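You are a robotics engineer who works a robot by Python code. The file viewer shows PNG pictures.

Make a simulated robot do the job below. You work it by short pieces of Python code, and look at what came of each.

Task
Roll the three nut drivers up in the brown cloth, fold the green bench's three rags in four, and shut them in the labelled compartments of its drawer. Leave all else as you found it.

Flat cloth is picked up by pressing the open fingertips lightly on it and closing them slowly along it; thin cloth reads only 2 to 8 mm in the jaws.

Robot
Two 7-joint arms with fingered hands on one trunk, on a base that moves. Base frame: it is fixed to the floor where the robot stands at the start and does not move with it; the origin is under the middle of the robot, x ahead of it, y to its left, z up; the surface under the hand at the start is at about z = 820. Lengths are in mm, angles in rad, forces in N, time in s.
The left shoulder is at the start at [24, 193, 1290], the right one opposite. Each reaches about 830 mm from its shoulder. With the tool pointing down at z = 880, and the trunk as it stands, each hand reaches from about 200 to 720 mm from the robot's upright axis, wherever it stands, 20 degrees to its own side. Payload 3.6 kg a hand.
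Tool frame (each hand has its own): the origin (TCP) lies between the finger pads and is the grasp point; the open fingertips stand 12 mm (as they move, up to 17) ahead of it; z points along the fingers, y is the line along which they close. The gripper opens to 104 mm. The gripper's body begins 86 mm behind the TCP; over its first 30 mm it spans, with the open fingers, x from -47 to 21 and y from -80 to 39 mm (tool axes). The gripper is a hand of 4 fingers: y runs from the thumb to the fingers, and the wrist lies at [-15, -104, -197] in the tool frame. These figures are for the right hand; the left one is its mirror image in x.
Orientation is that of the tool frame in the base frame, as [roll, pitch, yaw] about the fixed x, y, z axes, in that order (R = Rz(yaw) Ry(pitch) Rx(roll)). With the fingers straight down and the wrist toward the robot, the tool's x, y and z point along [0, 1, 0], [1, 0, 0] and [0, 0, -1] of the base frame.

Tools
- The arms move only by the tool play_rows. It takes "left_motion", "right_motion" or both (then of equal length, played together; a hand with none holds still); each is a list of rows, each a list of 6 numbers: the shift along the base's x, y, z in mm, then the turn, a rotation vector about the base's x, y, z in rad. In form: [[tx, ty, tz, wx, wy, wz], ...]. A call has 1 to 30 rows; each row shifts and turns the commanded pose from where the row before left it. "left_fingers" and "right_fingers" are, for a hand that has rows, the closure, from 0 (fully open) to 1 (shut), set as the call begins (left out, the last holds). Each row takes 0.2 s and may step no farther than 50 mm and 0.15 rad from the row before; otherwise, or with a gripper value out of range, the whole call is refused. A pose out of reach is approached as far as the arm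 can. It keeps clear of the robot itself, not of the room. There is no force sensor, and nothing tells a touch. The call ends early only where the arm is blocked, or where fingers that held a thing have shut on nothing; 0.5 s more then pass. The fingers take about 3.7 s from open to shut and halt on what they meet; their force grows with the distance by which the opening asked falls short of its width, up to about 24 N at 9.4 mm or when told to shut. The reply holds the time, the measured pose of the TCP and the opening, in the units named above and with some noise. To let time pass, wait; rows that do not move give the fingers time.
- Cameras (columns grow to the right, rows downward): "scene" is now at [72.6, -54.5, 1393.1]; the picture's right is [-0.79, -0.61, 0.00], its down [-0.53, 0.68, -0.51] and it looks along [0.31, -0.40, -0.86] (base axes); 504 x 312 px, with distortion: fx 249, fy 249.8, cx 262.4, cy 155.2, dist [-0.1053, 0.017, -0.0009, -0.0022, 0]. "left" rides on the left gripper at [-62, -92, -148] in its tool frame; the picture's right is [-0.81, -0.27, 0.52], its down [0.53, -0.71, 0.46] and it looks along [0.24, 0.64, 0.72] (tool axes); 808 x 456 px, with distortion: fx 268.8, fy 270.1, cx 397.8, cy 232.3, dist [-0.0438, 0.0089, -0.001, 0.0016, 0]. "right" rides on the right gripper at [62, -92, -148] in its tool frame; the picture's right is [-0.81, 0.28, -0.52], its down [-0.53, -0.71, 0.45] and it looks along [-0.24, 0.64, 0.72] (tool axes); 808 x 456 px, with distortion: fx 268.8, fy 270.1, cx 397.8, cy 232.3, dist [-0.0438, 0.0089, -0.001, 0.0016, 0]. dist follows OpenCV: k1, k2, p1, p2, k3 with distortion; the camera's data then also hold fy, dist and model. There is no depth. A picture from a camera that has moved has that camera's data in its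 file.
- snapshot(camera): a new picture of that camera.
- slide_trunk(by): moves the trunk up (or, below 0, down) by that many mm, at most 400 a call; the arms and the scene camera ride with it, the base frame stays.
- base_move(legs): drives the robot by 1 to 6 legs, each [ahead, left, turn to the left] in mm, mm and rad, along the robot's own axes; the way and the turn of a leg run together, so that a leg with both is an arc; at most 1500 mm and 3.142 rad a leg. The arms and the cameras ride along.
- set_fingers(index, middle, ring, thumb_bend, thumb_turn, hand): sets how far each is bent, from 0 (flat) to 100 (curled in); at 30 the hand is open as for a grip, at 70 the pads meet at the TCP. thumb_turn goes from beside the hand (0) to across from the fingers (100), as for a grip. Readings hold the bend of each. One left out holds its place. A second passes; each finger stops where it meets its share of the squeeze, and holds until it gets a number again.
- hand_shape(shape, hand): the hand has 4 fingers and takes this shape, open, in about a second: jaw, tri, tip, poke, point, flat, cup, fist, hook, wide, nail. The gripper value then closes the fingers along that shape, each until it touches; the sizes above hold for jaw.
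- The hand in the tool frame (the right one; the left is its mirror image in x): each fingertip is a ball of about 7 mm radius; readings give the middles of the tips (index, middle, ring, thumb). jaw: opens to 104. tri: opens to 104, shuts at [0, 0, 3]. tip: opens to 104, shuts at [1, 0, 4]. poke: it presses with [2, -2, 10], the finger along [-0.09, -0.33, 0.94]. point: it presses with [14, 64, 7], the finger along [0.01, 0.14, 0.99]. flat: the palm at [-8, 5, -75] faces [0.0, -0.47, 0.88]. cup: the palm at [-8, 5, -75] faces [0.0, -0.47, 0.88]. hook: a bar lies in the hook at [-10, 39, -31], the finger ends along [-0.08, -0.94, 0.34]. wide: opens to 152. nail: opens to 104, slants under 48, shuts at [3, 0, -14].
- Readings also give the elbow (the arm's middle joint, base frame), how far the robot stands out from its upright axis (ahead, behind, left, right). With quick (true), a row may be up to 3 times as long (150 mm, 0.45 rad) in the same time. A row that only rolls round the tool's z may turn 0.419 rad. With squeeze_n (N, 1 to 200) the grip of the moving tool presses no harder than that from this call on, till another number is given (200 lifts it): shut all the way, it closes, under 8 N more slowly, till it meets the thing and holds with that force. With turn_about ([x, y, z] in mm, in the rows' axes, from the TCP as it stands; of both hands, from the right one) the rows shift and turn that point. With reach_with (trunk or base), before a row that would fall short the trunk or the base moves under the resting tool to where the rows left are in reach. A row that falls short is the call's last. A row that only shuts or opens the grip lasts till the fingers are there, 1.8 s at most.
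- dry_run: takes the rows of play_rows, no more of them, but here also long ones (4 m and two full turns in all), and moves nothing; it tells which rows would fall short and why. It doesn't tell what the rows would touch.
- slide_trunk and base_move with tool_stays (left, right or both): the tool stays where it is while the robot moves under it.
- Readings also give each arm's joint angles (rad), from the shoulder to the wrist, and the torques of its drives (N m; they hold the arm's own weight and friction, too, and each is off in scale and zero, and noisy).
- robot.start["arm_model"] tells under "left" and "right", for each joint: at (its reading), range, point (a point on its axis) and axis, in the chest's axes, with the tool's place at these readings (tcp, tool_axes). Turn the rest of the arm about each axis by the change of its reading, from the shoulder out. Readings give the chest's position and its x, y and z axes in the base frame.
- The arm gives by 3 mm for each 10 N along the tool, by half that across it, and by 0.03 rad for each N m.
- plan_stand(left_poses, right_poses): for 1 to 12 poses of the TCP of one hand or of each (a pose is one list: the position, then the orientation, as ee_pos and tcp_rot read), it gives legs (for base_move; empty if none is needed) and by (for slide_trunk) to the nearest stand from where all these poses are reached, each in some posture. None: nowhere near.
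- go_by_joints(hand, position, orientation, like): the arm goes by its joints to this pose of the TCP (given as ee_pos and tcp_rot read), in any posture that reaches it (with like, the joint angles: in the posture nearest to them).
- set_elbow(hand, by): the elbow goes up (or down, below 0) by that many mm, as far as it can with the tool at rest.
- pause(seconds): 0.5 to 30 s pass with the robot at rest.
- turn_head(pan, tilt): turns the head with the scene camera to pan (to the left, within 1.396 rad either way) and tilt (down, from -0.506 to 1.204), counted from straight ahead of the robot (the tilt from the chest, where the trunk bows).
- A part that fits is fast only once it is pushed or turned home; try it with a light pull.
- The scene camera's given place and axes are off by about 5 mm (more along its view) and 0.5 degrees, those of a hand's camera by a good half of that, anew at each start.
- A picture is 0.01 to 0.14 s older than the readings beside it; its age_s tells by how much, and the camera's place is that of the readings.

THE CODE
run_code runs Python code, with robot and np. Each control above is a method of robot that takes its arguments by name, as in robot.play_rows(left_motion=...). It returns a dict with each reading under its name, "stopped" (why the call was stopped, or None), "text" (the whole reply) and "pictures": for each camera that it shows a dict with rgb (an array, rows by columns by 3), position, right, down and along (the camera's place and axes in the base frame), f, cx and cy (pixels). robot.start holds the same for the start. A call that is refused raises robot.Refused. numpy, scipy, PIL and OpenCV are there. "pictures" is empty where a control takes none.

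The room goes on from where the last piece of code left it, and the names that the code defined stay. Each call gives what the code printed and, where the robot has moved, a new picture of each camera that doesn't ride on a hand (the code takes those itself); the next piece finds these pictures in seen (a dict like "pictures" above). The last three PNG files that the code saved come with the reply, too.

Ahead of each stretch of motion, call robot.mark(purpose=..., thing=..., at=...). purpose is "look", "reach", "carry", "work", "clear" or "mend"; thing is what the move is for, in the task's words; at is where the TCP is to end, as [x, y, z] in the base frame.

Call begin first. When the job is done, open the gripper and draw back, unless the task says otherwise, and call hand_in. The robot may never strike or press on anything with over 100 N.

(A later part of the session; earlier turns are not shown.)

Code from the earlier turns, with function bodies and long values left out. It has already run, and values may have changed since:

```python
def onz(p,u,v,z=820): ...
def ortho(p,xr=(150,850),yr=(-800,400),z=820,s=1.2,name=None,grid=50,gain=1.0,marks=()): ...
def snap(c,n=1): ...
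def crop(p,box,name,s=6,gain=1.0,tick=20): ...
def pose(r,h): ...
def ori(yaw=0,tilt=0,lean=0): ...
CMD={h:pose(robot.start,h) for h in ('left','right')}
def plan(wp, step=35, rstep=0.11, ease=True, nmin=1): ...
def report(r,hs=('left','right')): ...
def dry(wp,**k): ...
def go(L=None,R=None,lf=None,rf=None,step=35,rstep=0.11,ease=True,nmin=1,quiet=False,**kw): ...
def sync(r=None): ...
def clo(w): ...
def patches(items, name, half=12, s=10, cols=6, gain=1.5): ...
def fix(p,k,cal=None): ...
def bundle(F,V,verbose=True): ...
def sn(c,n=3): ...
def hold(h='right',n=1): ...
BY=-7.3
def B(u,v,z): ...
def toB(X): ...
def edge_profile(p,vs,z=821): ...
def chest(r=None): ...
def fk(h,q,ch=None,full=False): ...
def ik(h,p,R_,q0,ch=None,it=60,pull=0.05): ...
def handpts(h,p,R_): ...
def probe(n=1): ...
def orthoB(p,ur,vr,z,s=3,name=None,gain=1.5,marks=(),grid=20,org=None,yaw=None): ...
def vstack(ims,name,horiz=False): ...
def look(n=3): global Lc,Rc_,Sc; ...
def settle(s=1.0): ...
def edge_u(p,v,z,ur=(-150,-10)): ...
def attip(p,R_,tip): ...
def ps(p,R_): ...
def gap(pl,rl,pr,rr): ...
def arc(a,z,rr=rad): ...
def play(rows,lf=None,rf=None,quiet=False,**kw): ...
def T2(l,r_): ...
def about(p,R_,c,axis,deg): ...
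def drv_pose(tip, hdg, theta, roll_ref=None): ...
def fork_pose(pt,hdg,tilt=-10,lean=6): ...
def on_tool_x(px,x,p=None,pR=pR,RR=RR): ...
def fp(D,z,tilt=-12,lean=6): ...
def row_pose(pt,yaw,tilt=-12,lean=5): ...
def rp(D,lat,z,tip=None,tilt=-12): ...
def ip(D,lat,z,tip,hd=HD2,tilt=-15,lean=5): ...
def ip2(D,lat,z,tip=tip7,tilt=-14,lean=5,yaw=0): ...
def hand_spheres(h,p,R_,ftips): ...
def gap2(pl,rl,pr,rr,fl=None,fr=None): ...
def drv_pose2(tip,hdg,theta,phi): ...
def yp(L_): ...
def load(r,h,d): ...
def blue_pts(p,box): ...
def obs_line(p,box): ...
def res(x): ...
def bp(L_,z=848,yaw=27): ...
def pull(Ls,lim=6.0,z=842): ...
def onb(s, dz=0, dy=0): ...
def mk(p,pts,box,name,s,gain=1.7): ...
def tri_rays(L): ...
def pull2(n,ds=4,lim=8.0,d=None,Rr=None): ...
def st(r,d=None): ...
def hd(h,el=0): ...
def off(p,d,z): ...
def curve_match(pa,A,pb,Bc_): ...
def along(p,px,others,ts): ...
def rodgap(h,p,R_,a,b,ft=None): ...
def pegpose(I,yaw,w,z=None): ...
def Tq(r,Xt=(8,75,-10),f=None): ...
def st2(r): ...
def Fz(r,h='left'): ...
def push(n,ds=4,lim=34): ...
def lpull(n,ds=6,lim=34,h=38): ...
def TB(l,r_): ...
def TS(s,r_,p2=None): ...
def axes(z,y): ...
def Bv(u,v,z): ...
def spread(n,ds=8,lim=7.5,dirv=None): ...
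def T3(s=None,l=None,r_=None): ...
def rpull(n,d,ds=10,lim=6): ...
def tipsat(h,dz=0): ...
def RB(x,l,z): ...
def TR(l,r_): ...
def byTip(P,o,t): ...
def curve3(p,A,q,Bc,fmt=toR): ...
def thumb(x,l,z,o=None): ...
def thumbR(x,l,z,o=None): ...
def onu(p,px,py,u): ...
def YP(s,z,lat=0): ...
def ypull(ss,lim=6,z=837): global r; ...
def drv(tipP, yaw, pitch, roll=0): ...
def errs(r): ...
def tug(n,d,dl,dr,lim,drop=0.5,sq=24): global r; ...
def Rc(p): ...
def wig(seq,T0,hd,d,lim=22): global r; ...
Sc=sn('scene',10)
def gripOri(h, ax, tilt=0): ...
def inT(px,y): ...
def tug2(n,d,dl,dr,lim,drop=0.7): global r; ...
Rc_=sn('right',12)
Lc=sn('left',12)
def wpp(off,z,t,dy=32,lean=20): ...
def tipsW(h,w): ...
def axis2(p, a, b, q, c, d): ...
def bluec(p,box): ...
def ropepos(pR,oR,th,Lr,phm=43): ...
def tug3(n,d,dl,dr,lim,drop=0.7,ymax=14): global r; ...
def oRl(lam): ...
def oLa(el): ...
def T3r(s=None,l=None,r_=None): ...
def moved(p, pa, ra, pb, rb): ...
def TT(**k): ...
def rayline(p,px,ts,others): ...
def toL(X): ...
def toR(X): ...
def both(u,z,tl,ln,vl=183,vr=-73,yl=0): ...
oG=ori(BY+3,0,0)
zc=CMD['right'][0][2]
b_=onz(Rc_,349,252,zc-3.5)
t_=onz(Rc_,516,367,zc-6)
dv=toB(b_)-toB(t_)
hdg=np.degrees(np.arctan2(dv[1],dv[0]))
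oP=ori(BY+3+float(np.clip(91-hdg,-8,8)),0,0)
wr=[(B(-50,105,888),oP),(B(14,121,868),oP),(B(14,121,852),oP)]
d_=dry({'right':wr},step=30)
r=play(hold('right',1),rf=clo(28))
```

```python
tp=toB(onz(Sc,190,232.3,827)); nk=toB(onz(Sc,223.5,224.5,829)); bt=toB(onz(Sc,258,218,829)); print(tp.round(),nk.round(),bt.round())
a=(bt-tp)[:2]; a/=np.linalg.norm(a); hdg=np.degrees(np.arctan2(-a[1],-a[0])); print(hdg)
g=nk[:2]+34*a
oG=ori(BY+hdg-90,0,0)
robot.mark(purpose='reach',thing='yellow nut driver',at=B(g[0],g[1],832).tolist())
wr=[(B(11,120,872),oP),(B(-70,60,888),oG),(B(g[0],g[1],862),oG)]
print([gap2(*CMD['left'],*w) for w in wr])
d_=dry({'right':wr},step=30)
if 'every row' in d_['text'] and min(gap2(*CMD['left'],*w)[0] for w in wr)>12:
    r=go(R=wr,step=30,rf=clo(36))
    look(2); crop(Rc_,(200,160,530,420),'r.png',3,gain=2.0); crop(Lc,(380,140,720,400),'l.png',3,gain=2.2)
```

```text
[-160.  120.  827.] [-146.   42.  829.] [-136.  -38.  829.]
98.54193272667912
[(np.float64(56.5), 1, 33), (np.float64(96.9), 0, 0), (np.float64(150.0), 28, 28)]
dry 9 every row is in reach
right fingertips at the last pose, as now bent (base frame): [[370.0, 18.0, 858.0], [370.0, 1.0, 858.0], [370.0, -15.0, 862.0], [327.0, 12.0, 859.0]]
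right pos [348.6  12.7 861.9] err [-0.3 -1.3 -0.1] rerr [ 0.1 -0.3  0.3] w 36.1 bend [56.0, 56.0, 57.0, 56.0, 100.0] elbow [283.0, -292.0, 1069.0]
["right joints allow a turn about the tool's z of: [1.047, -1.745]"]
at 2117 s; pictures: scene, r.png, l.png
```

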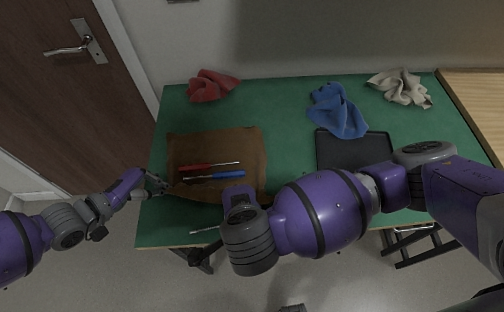

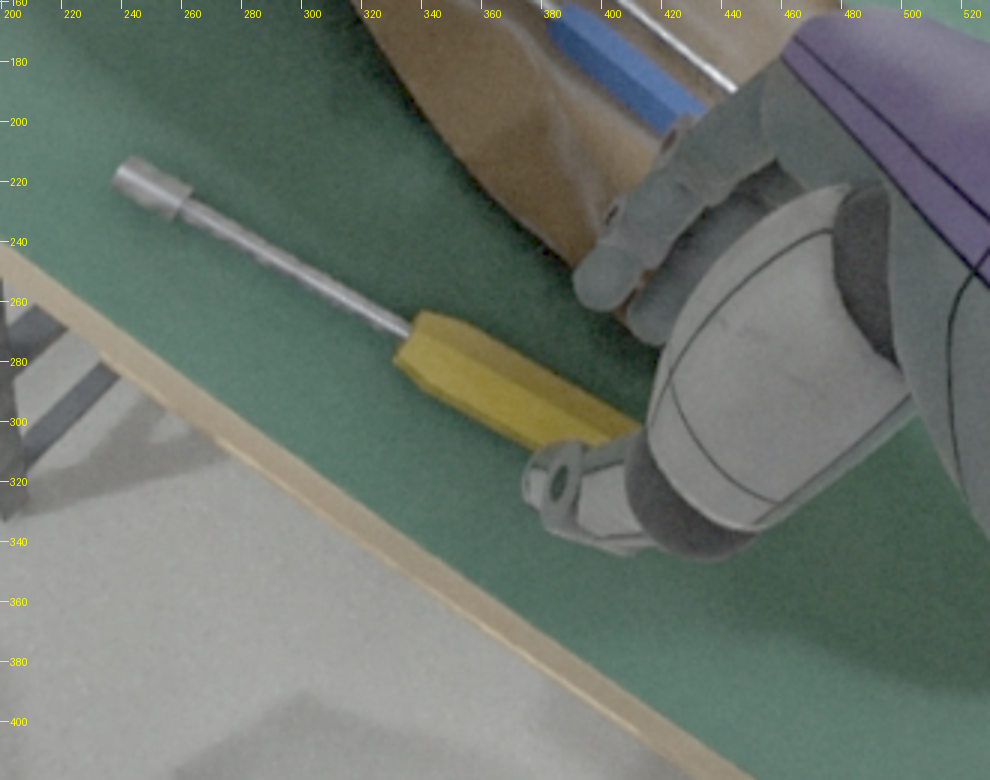

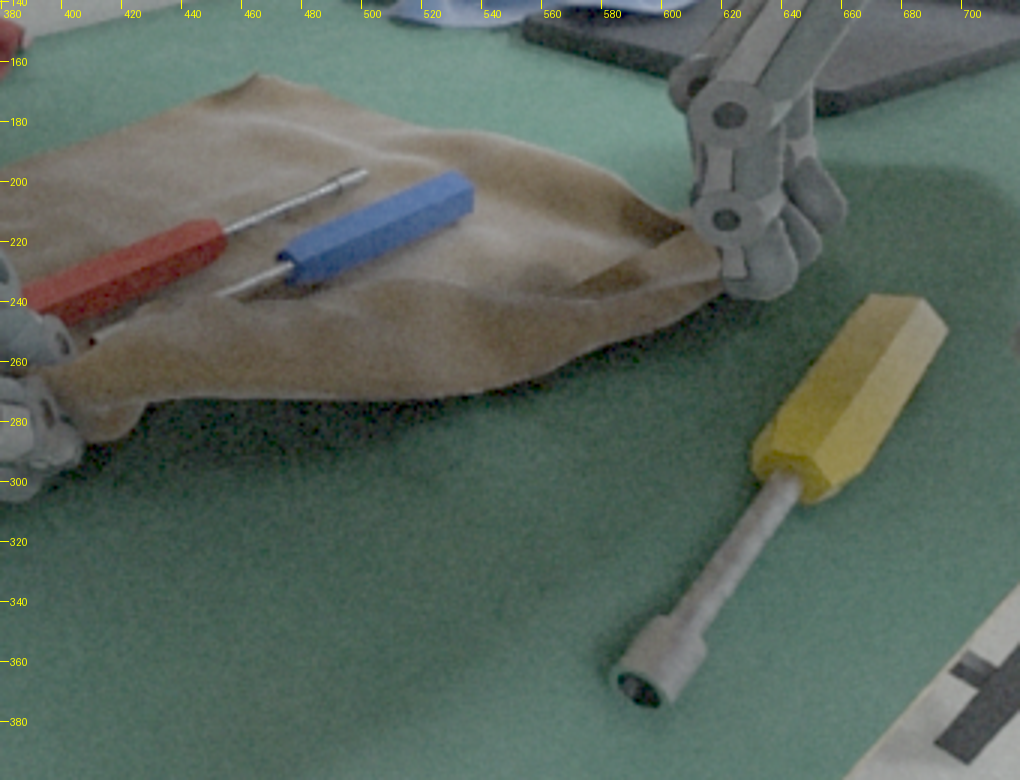

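```python
tp=T3(None,(592,369),(239,216)); nk=T3(None,(641,297),(335,272)); print(tp,nk)
a=(nk[0]-tp[0])[:2]; a=a/np.linalg.norm(a); hdg=np.degrees(np.arctan2(-a[1],-a[0])); print(hdg)
g=nk[0][:2]+32*a
oG=ori(BY+hdg-90,0,0)
print('red',T3((208,167),(454,218),None),T3((240,162.5),(502,197),None))
wr=[(B(g[0],g[1],832),oG)]
d_=dry({'right':wr},step=30)
if 'every row' in d_['text']:
    r=go(R=wr,step=14,rf=clo(36),quiet=True)
    r=play(hold('right',1),rf=1.0,squeeze_n=12,quiet=True)
    r=play(hold('right',1),rf=1.0,squeeze_n=12)
    robot.mark(purpose='carry',thing='yellow nut driver',at=B(31,38,843).tolist())
    oP=ori(BY+3,0,0)
    wr=[(B(g[0]+2,g[1],866),oG),(B(-50,28,890),oP),(B(32,38,870),oP),(B(32,38,855),oP)]
    d_=dry({'right':wr},step=30)
    if 'every row' in d_['text'] and r['right_gripper_width']>7:
        r=go(R=wr,step=28)
        look(2); crop(Rc_,(200,130,550,400),'r.png',3,gain=2.0); crop(Lc,(340,120,600,320),'l.png',4,gain=2.2)
```

```text
(array([-160.,  120.,  829.]), array([0.3, 0.3]), 121) (array([-147.,   45.,  829.]), array([1., 1.]), 166)
99.83356396420712
red (array([  6.,  84., 837.]), array([0.1, 0.1]), 119) (array([ 19.,   1., 832.]), array([1.7, 1.7]), 199)
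dry 2 every row is in reach
right fingertips at the last pose, as now bent (base frame): [[374.0, 25.0, 828.0], [374.0, 8.0, 828.0], [375.0, -9.0, 832.0], [323.0, 16.0, 829.0]]
right pos [349.   17.4 832.2] err [-0.2 -1.3  0.2] rerr [ 0.  -0.2  0.2] w 14.6 bend [65.0, 66.0, 67.0, 62.0, 100.0] elbow [275.0, -289.0, 1060.0]
["right joints allow a turn about the tool's z of: [0.524, -1.745]"]
dry 9 every row is in reach
right fingertips at the last pose, as now bent (base frame): [[538.0, 25.0, 851.0], [535.0, 8.0, 851.0], [533.0, -9.0, 855.0], [507.0, 22.0, 852.0]]
right pos [524.8  20.5 855.2] err [ 0.3 -0.5  0.2] rerr [-0.1 -0.   0.1] w 13.7 bend [65.0, 66.0, 67.0, 63.0, 100.0] elbow [325.0, -256.0, 1100.0]
["right joints allow a turn about the tool's z of: [1.745, -1.047]"]
at 2123 s; pictures: scene, r.png, l.png
```

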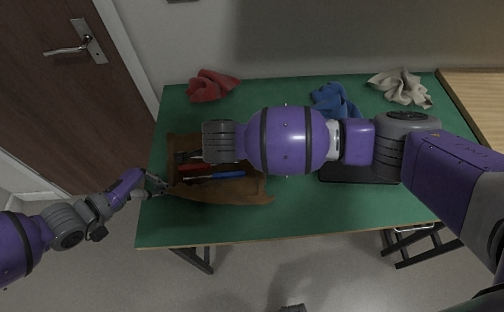

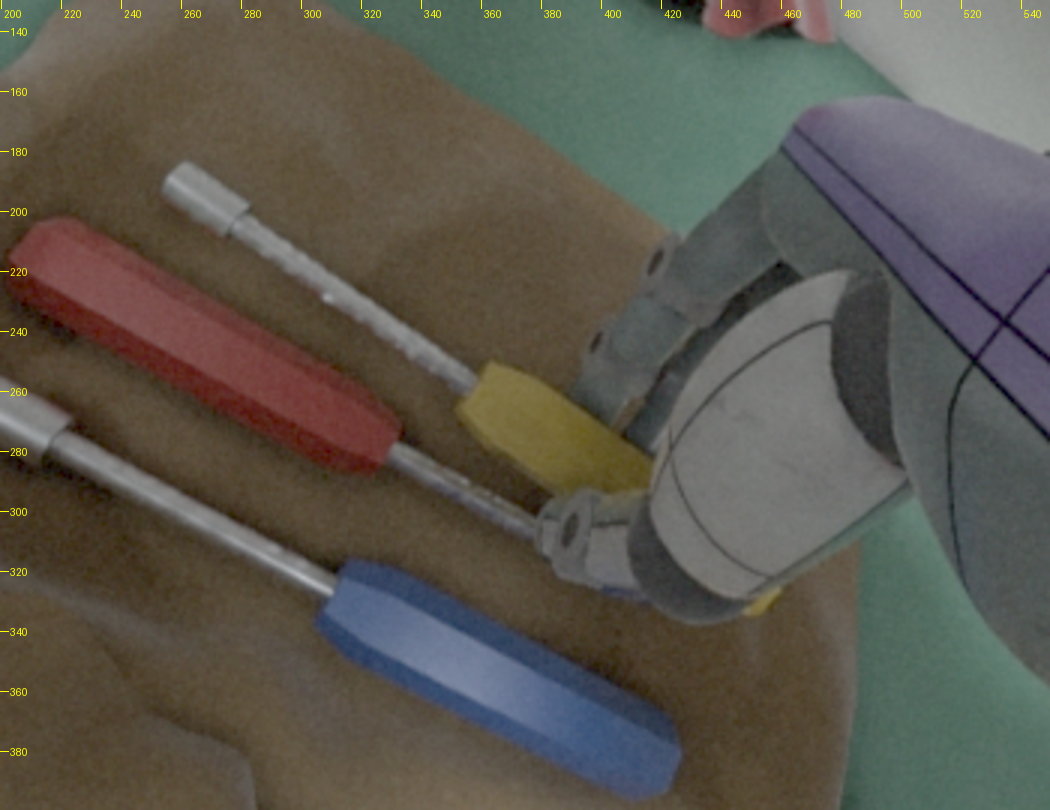

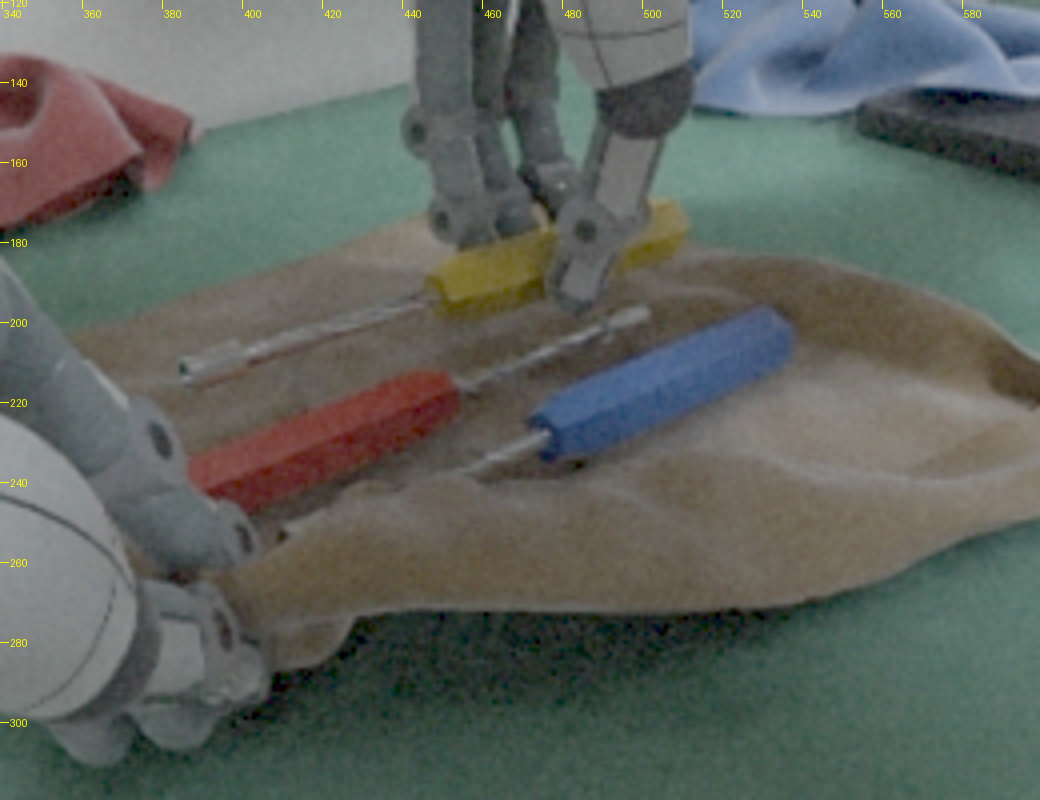

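```python
yt=T3(None,(386,212),(257,188)); yn=T3(None,(448,194),(356,257)); rn=T3(None,(454,216),(330,280)); rb=toB(onz(Rc_,211,210,rn[0][2])); rt=toB(onz(Lc,501,198,831))
print(yt,yn,rn,rb.round(),rt.round())
print('blue',T3(None,(474,228),(310,326)),toB(onz(Rc_,420,385,834)).round())
hy=np.degrees(np.arctan2(*(yt[0]-yn[0])[[1,0]])); hr=np.degrees(np.arctan2(*(rb-rt)[[1,0]])); print(hy,hr)
```

```text
(array([ 32., 147., 854.]), array([0.2, 0.2]), 97) (array([ 31.,  72., 852.]), array([0.3, 0.3]), 143) (array([ 16.,  77., 833.]), array([0.5, 0.5]), 131) [ 13. 163. 833.] [ 22.   1. 831.]
blue (array([-15.,  73., 831.]), array([1.1, 1.1]), 120) [-14. -12. 834.]
89.23610153907 93.1956741936658
at 2123 s; pictures: none, as the robot has not moved
```

```python
oP2=ori(BY+6,0,0)
wr=[(B(35,37,843),oP2)]
d_=dry({'right':wr},step=30)
if 'every row' in d_['text']:
    r=go(R=wr,step=5)
    r=play(hold('right',1),rf=clo(26))
    look(2); crop(Rc_,(200,130,550,400),'r.png',3,gain=2.0); crop(Lc,(340,120,600,320),'l.png',4,gain=2.2)
```

```text
dry 1 every row is in reach
right fingertips at the last pose, as now bent (base frame): [[540.0, 24.0, 839.0], [540.0, 7.0, 839.0], [538.0, -9.0, 843.0], [510.0, 19.0, 840.0]]
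right pos [527.3  18.7 842.9] err [-0.  -1.  -0.1] rerr [-0.1 -0.   0.2] w 13.7 bend [65.0, 66.0, 67.0, 63.0, 100.0] elbow [323.0, -260.0, 1098.0]
["right joints allow a turn about the tool's z of: [1.571, -1.047]"]
right pos [527.3  18.8 843.1] err [-0.  -0.9  0.1] rerr [0.  0.  0.3] w 26.0 bend [59.0, 60.0, 60.0, 59.0, 100.0] elbow [323.0, -260.0, 1098.0]
["right joints allow a turn about the tool's z of: [1.571, -1.047]"]
at 2125 s; pictures: scene, r.png, l.png
```

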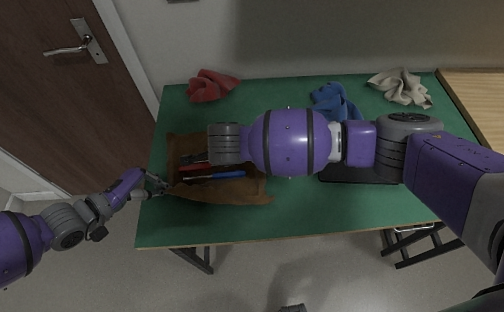

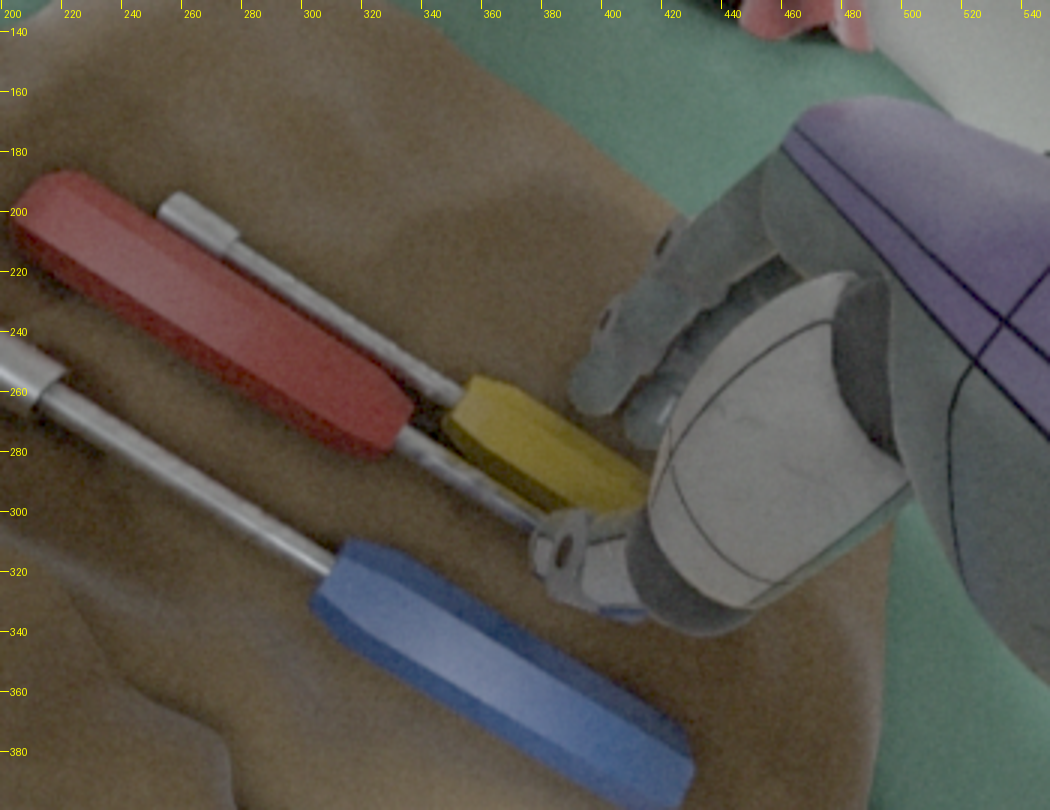

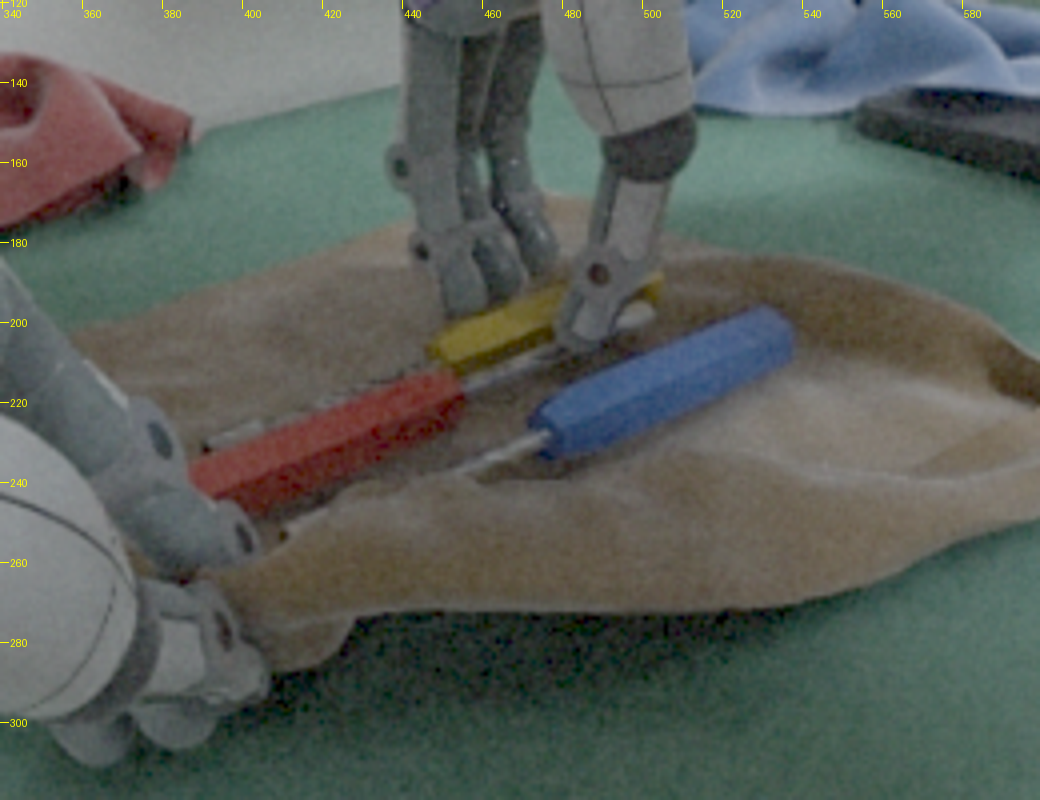

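```python
robot.mark(purpose='reach',thing='brown cloth near corner',at=B(-85,-72,835).tolist())
oN=ori(BY,-5,15)
wr=[(B(34,37,872),oP2),(B(-30,-50,892),ori(BY+2,-3,8)),(B(-85,-110,872),oN)]
d_=dry({'right':wr},step=30)
if 'every row' in d_['text']:
    r=go(R=wr,step=30,rf=clo(44))
    look(4); crop(Rc_,(240,130,480,350),'r.png',4,gain=2.0); crop(Lc,(540,160,700,280),'l.png',6,gain=2.2); orthoB(Sc,(-130,180),(-140,250),828,2,'s.png')
```

```text
dry 9 every row is in reach
right fingertips at the last pose, as now bent (base frame): [[410.0, -108.0, 872.0], [408.0, -124.0, 867.0], [406.0, -141.0, 867.0], [369.0, -109.0, 867.0]]
right pos [ 389.3 -112.6  872.1] err [-0.3 -1.7  0.1] rerr [ 0.2 -0.1  0.2] w 42.3 bend [53.0, 53.0, 53.0, 55.0, 100.0] elbow [198.0, -435.0, 1126.1]
["right joints allow a turn about the tool's z of: [1.571, -5.76]"]
at 2128 s; pictures: scene, r.png, l.png, s.png
```

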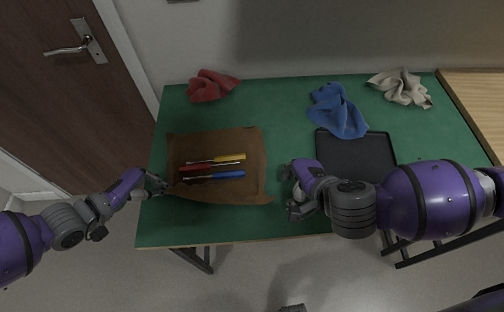

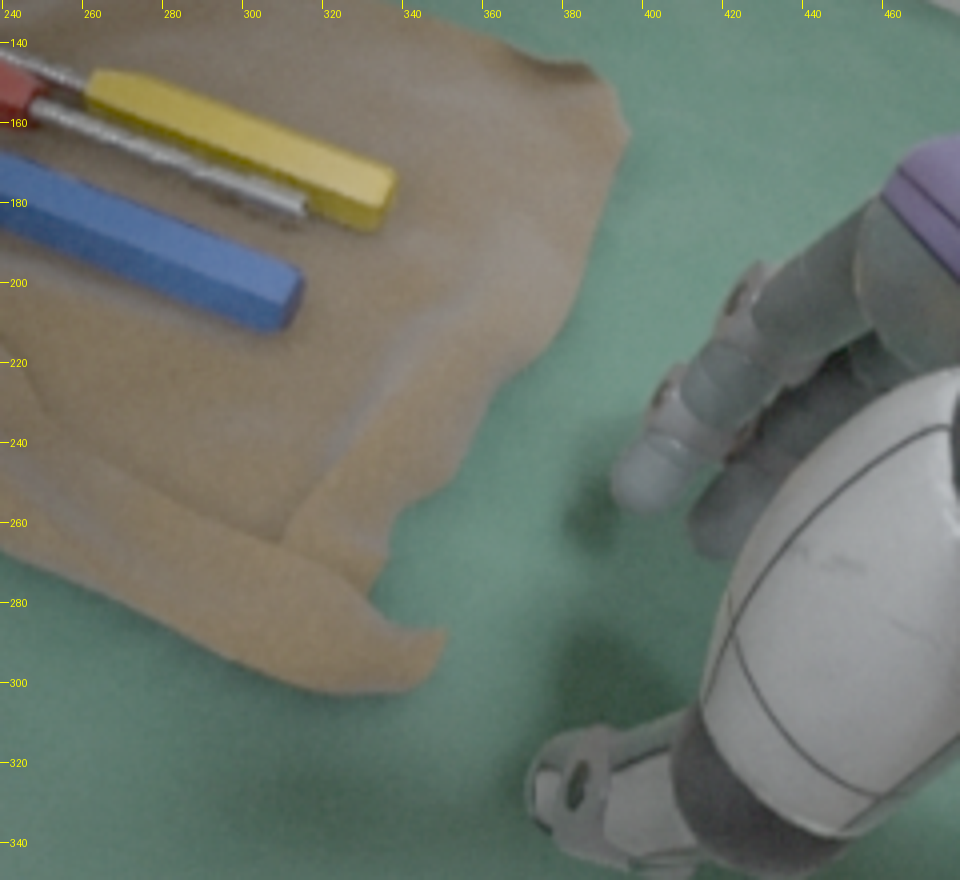

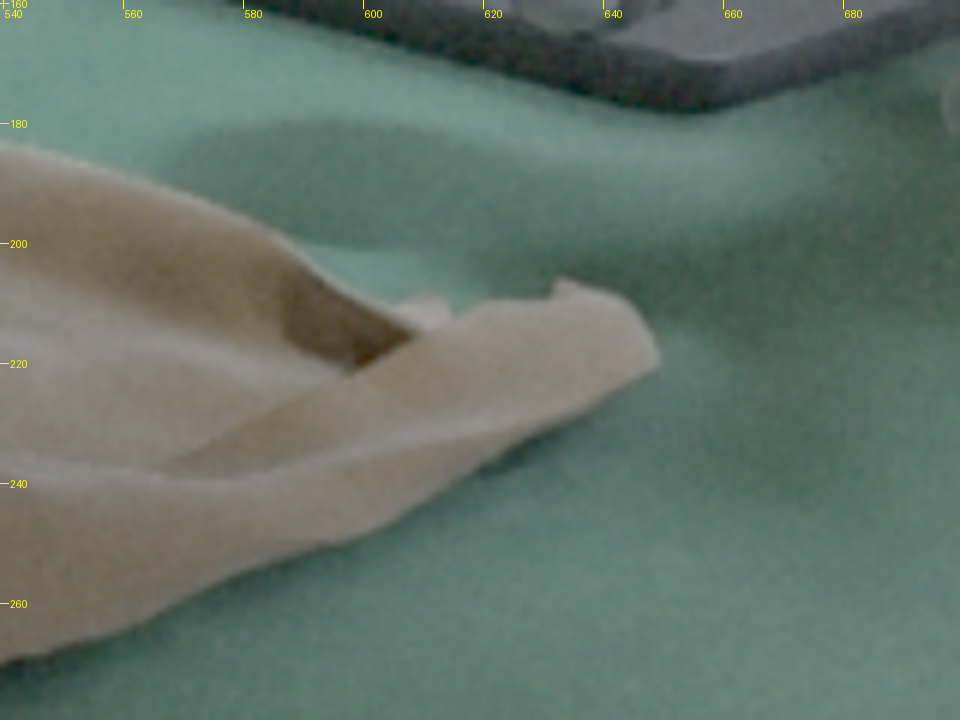

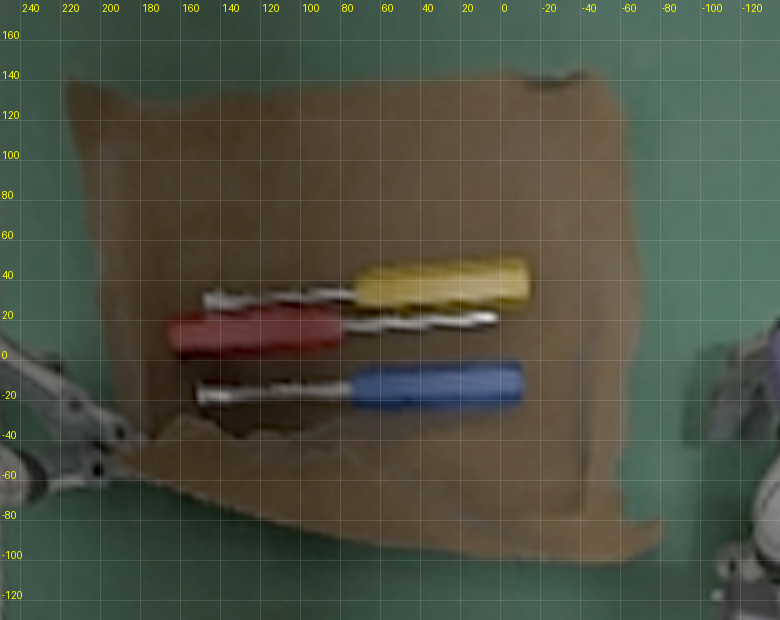

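```python
print(T3(None,(633,206),(351,287)),T3(None,(649,219),(341,302)),T3(None,(618,211),(331,279)),T3(None,(597,222),(309,265)))
oN2=ori(BY,-3,6)
wr=[(B(-88,-66,856),oN2),(B(-88,-62,833.5),oN2)]
d_=dry({'right':wr},step=30)
if 'every row' in d_['text']:
    r=go(R=wr,step=18,rf=clo(42))
    look(3); crop(Rc_,(320,200,480,360),'r.png',5,gain=2.0); crop(Lc,(540,160,700,280),'l.png',6,gain=2.2)
```

```text
(array([-79., -81., 833.]), array([0.9, 0.9]), 266) (array([-94., -79., 827.]), array([1.6, 1.6]), 266) (array([-76., -63., 830.]), array([2.5, 2.5]), 248) (array([-69., -40., 823.]), array([1.2, 1.2]), 225)
dry 3 every row is in reach
right fingertips at the last pose, as now bent (base frame): [[422.0, -61.0, 832.0], [420.0, -78.0, 830.0], [419.0, -95.0, 832.0], [363.0, -60.0, 829.0]]
right pos [392.  -63.6 833.7] err [-0.7 -0.7  0.2] rerr [-0.1 -0.3  0.1] w 42.0 bend [54.0, 54.0, 54.0, 53.0, 100.0] elbow [236.0, -366.0, 1077.0]
["right joints allow a turn about the tool's z of: [0.873, -6.109]"]
at 2129 s; pictures: scene, r.png, l.png
```

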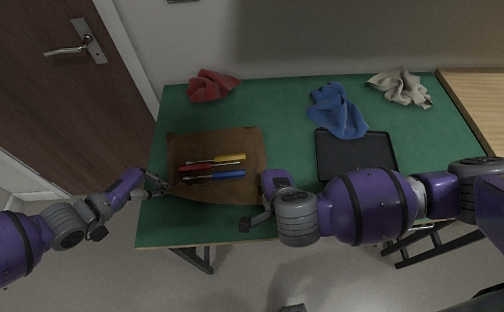

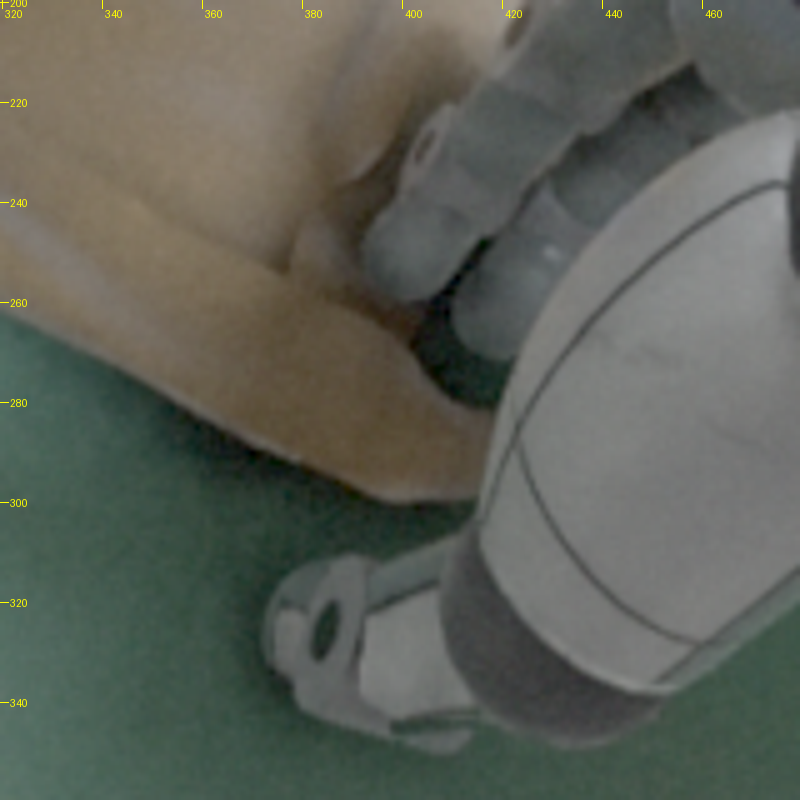

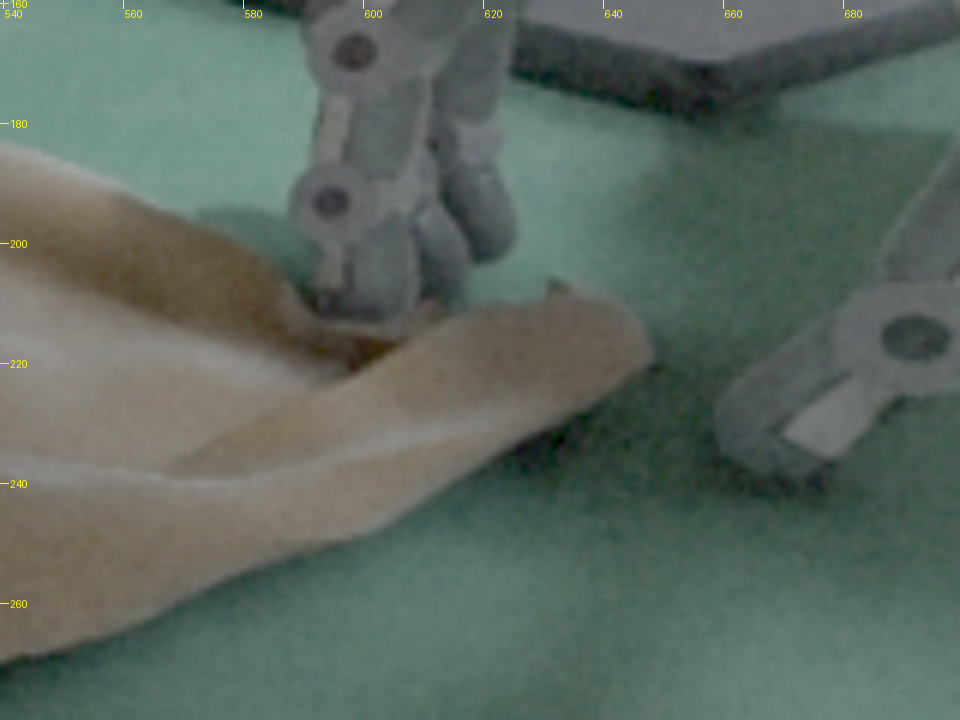

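```python
r=go(R=[(B(-88,-59,832.2),oN2)],nmin=3,rf=clo(16),squeeze_n=7)
look(2); crop(Rc_,(320,200,480,360),'a.png',5,gain=2.0)
r=play(hold('right',1),rf=1.0,squeeze_n=18,quiet=True)
r=play(hold('right',3),rf=1.0,squeeze_n=18)
print(r['right_fingertips'])
look(3); crop(Rc_,(320,200,480,360),'r.png',5,gain=2.0); crop(Lc,(540,160,700,280),'l.png',6,gain=2.2)
```

```text
right pos [393.6 -61.5 832.2] err [ 0.5 -1.6  0. ] rerr [-0.1 -0.3  0.1] w 18.5 bend [69.0, 66.0, 68.0, 62.0, 100.0] elbow [236.0, -364.0, 1075.0]
["right joints allow a turn about the tool's z of: [0.873, -6.109]"]
right pos [393.2 -61.3 832.5] err [ 0.1 -1.4  0.3] rerr [-0.  -0.4  0.1] w 7.0 bend [70.0, 70.0, 71.0, 67.0, 100.0] elbow [236.0, -364.0, 1075.0]
["right joints allow a turn about the tool's z of: [0.873, -6.109]"]
[[6.2, 7.2, 2.7], [-11.4, 7.1, 2.9], [-27.2, 4.5, 0.1], [0.3, -8.0, 0.9]]
at 2133 s; pictures: scene, a.png, r.png, l.png
```

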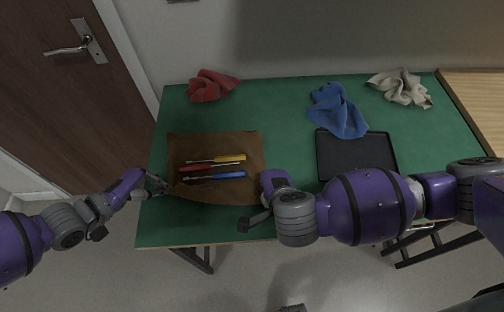

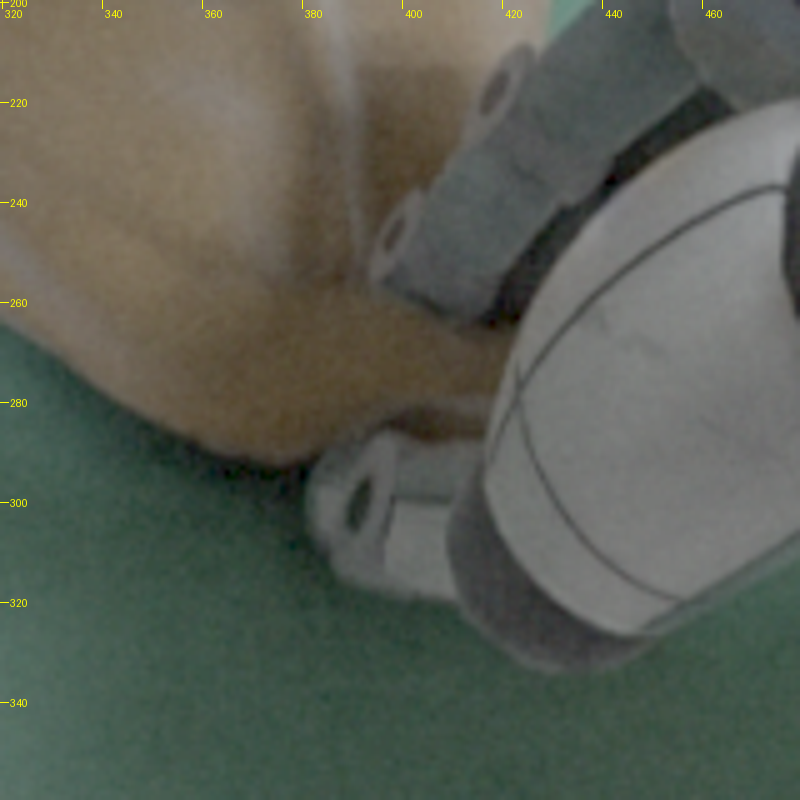

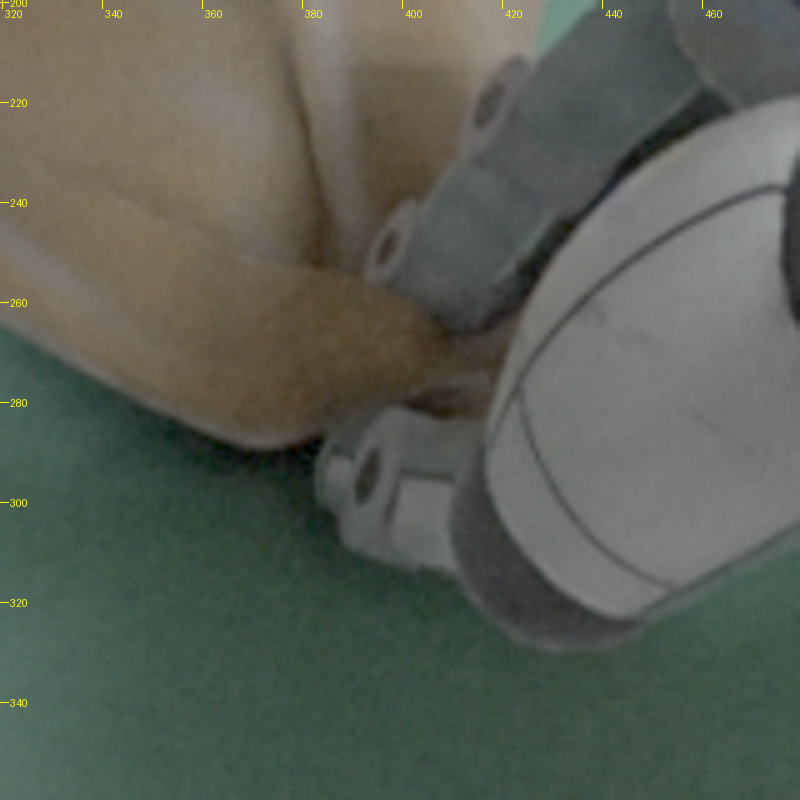

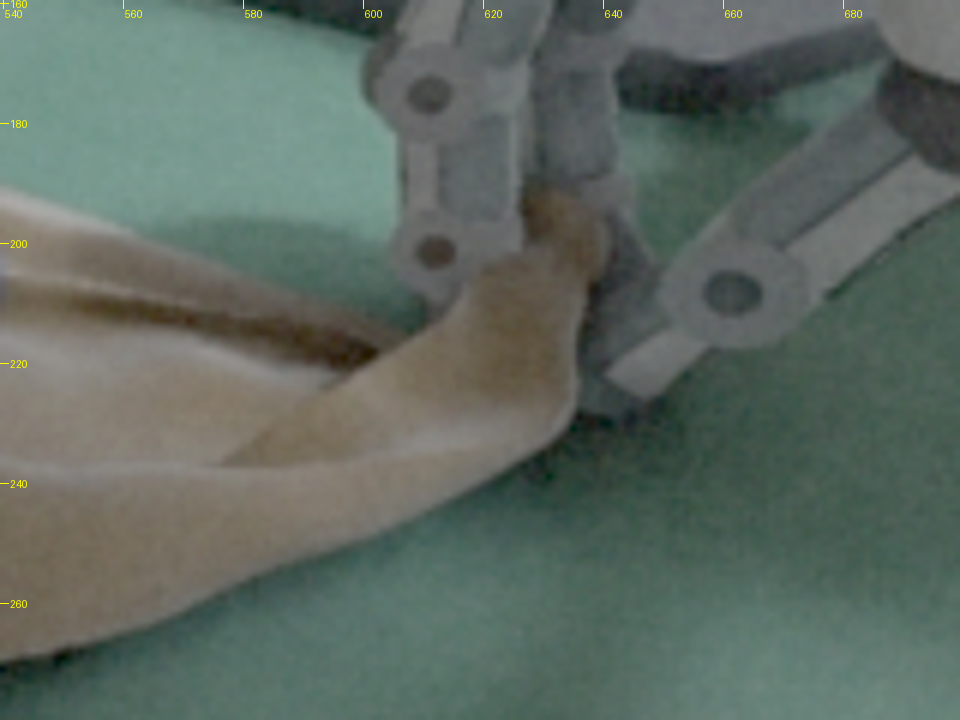

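```python
robot.mark(purpose='work',thing='brown cloth',at=B(-50,-66,880).tolist())
oLw=ori(BY-4,-12,-28); oRw=ori(BY,-10,22)
wl=[(B(-54,185,858),ori(BY-8,-15,-30)),(B(-44,186,872),oLw)]
wr=[(B(-76,-62,858),ori(BY,-6,14)),(B(-52,-65,878),oRw)]
d_=dry({'left':wl,'right':wr},step=30)
if 'every row' in d_['text']:
    r=go(L=wl,R=wr,step=10)
    look(3); crop(Rc_,(100,120,460,380),'r.png',3,gain=2.0); crop(Lc,(340,140,700,380),'l.png',3,gain=2.2); orthoB(Sc,(-130,180),(-140,250),828,2,'s.png')
```

```text
dry 4 every row is in reach
left fingertips at the last pose, as now bent (base frame): [[474.0, 167.0, 872.0], [466.0, 188.0, 864.0], [474.0, 202.0, 860.0], [468.0, 178.0, 869.0]]
right fingertips at the last pose, as now bent (base frame): [[435.0, -66.0, 879.0], [434.0, -82.0, 873.0], [430.0, -97.0, 869.0], [420.0, -69.0, 876.0]]
left pos [467.9 178.3 872.3] err [0.  0.8 0.3] rerr [-0.1 -0.2 -0.1] w 0.0 bend [64.0, 73.0, 72.0, 70.0, 100.0] elbow [130.0, 456.0, 1124.0]
right pos [427.7 -71.6 878.4] err [-0.4 -1.1  0.4] rerr [-0.1 -0.3  0.2] w 7.0 bend [70.0, 70.0, 71.0, 67.0, 100.0] elbow [214.0, -413.0, 1108.0]
["left joints allow a turn about the tool's z of: [0.0, -1.92]", "right joints allow a turn about the tool's z of: [1.745, -5.76]"]
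at 2136 s; pictures: scene, r.png, l.png, s.png
```

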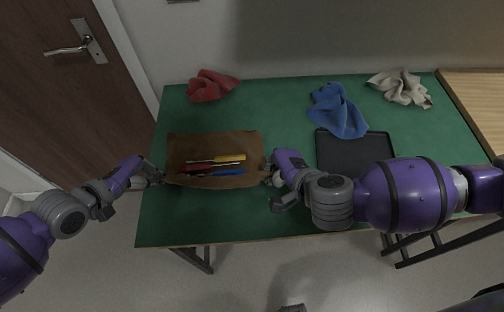

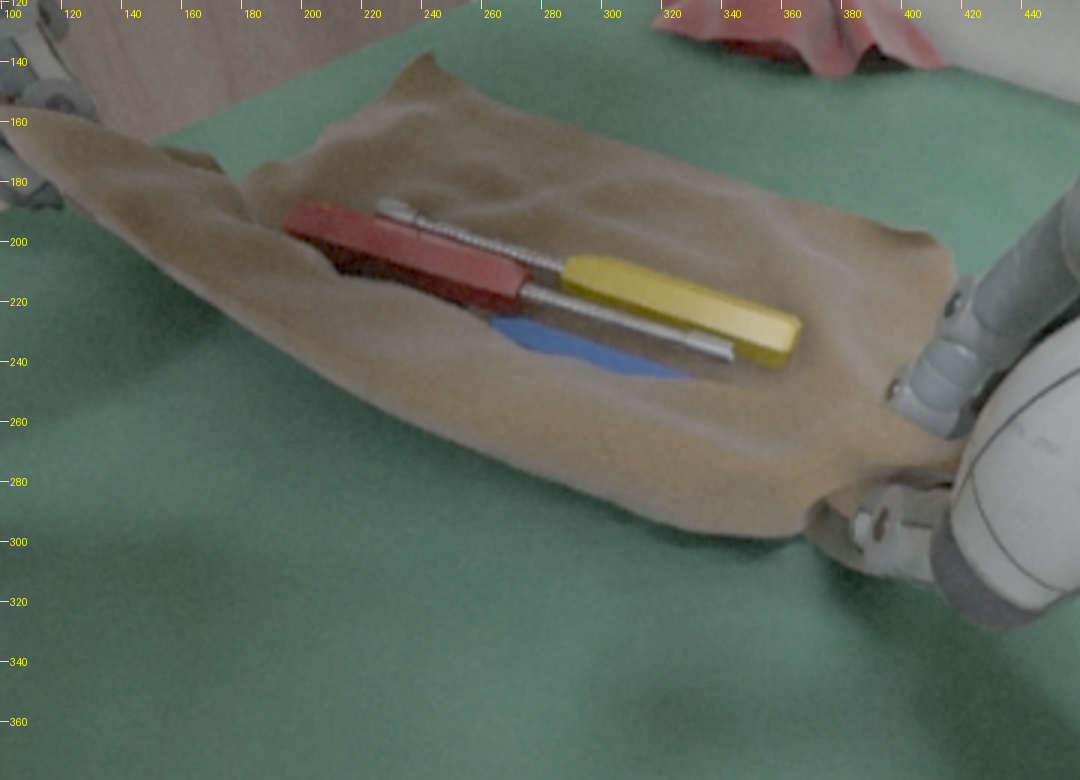

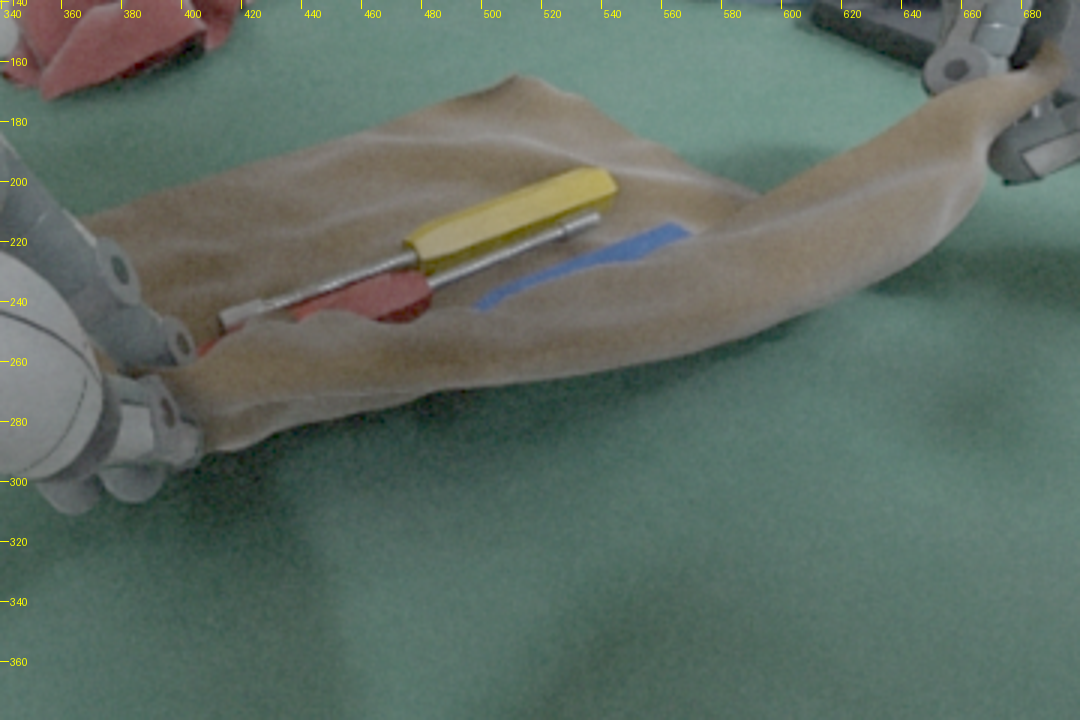

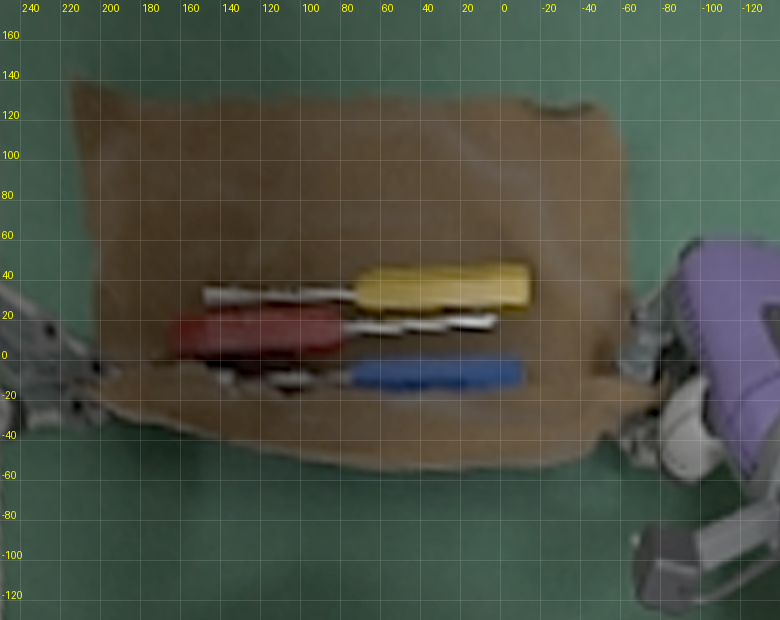

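```python
wl=[(B(-28,189,882),oLw),(B(-4,190,884),oLw)]
wr=[(B(-30,-69,892),oRw),(B(0,-71,895),oRw)]
d_=dry({'left':wl,'right':wr},step=30)
if 'every row' in d_['text']:
    r=go(L=wl,R=wr,step=9)
    look(3); crop(Rc_,(100,130,460,390),'r.png',3,gain=2.0); crop(Lc,(340,140,700,380),'l.png',3,gain=2.2); orthoB(Sc,(-130,180),(-140,250),828,2,'s.png')
```

```text
dry 3 every row is in reach
left fingertips at the last pose, as now bent (base frame): [[514.0, 166.0, 884.0], [506.0, 187.0, 876.0], [514.0, 200.0, 872.0], [508.0, 177.0, 881.0]]
right fingertips at the last pose, as now bent (base frame): [[486.0, -78.0, 896.0], [485.0, -94.0, 890.0], [481.0, -110.0, 886.0], [471.0, -82.0, 893.0]]
left pos [507.9 176.8 884.1] err [-0.2  0.4  0.1] rerr [-0.1 -0.2 -0.2] w 0.0 bend [64.0, 73.0, 72.0, 70.0, 100.0] elbow [161.0, 448.0, 1124.0]
right pos [478.8 -84.4 895.4] err [-0.1 -1.4  0.4] rerr [-0.2 -0.2  0.2] w 7.0 bend [70.0, 70.0, 71.0, 67.0, 100.0] elbow [231.0, -414.0, 1124.0]
["left joints allow a turn about the tool's z of: [0.0, -2.793]", "right joints allow a turn about the tool's z of: [1.92, -5.76]"]
at 2138 s; pictures: scene, r.png, l.png, s.png
```

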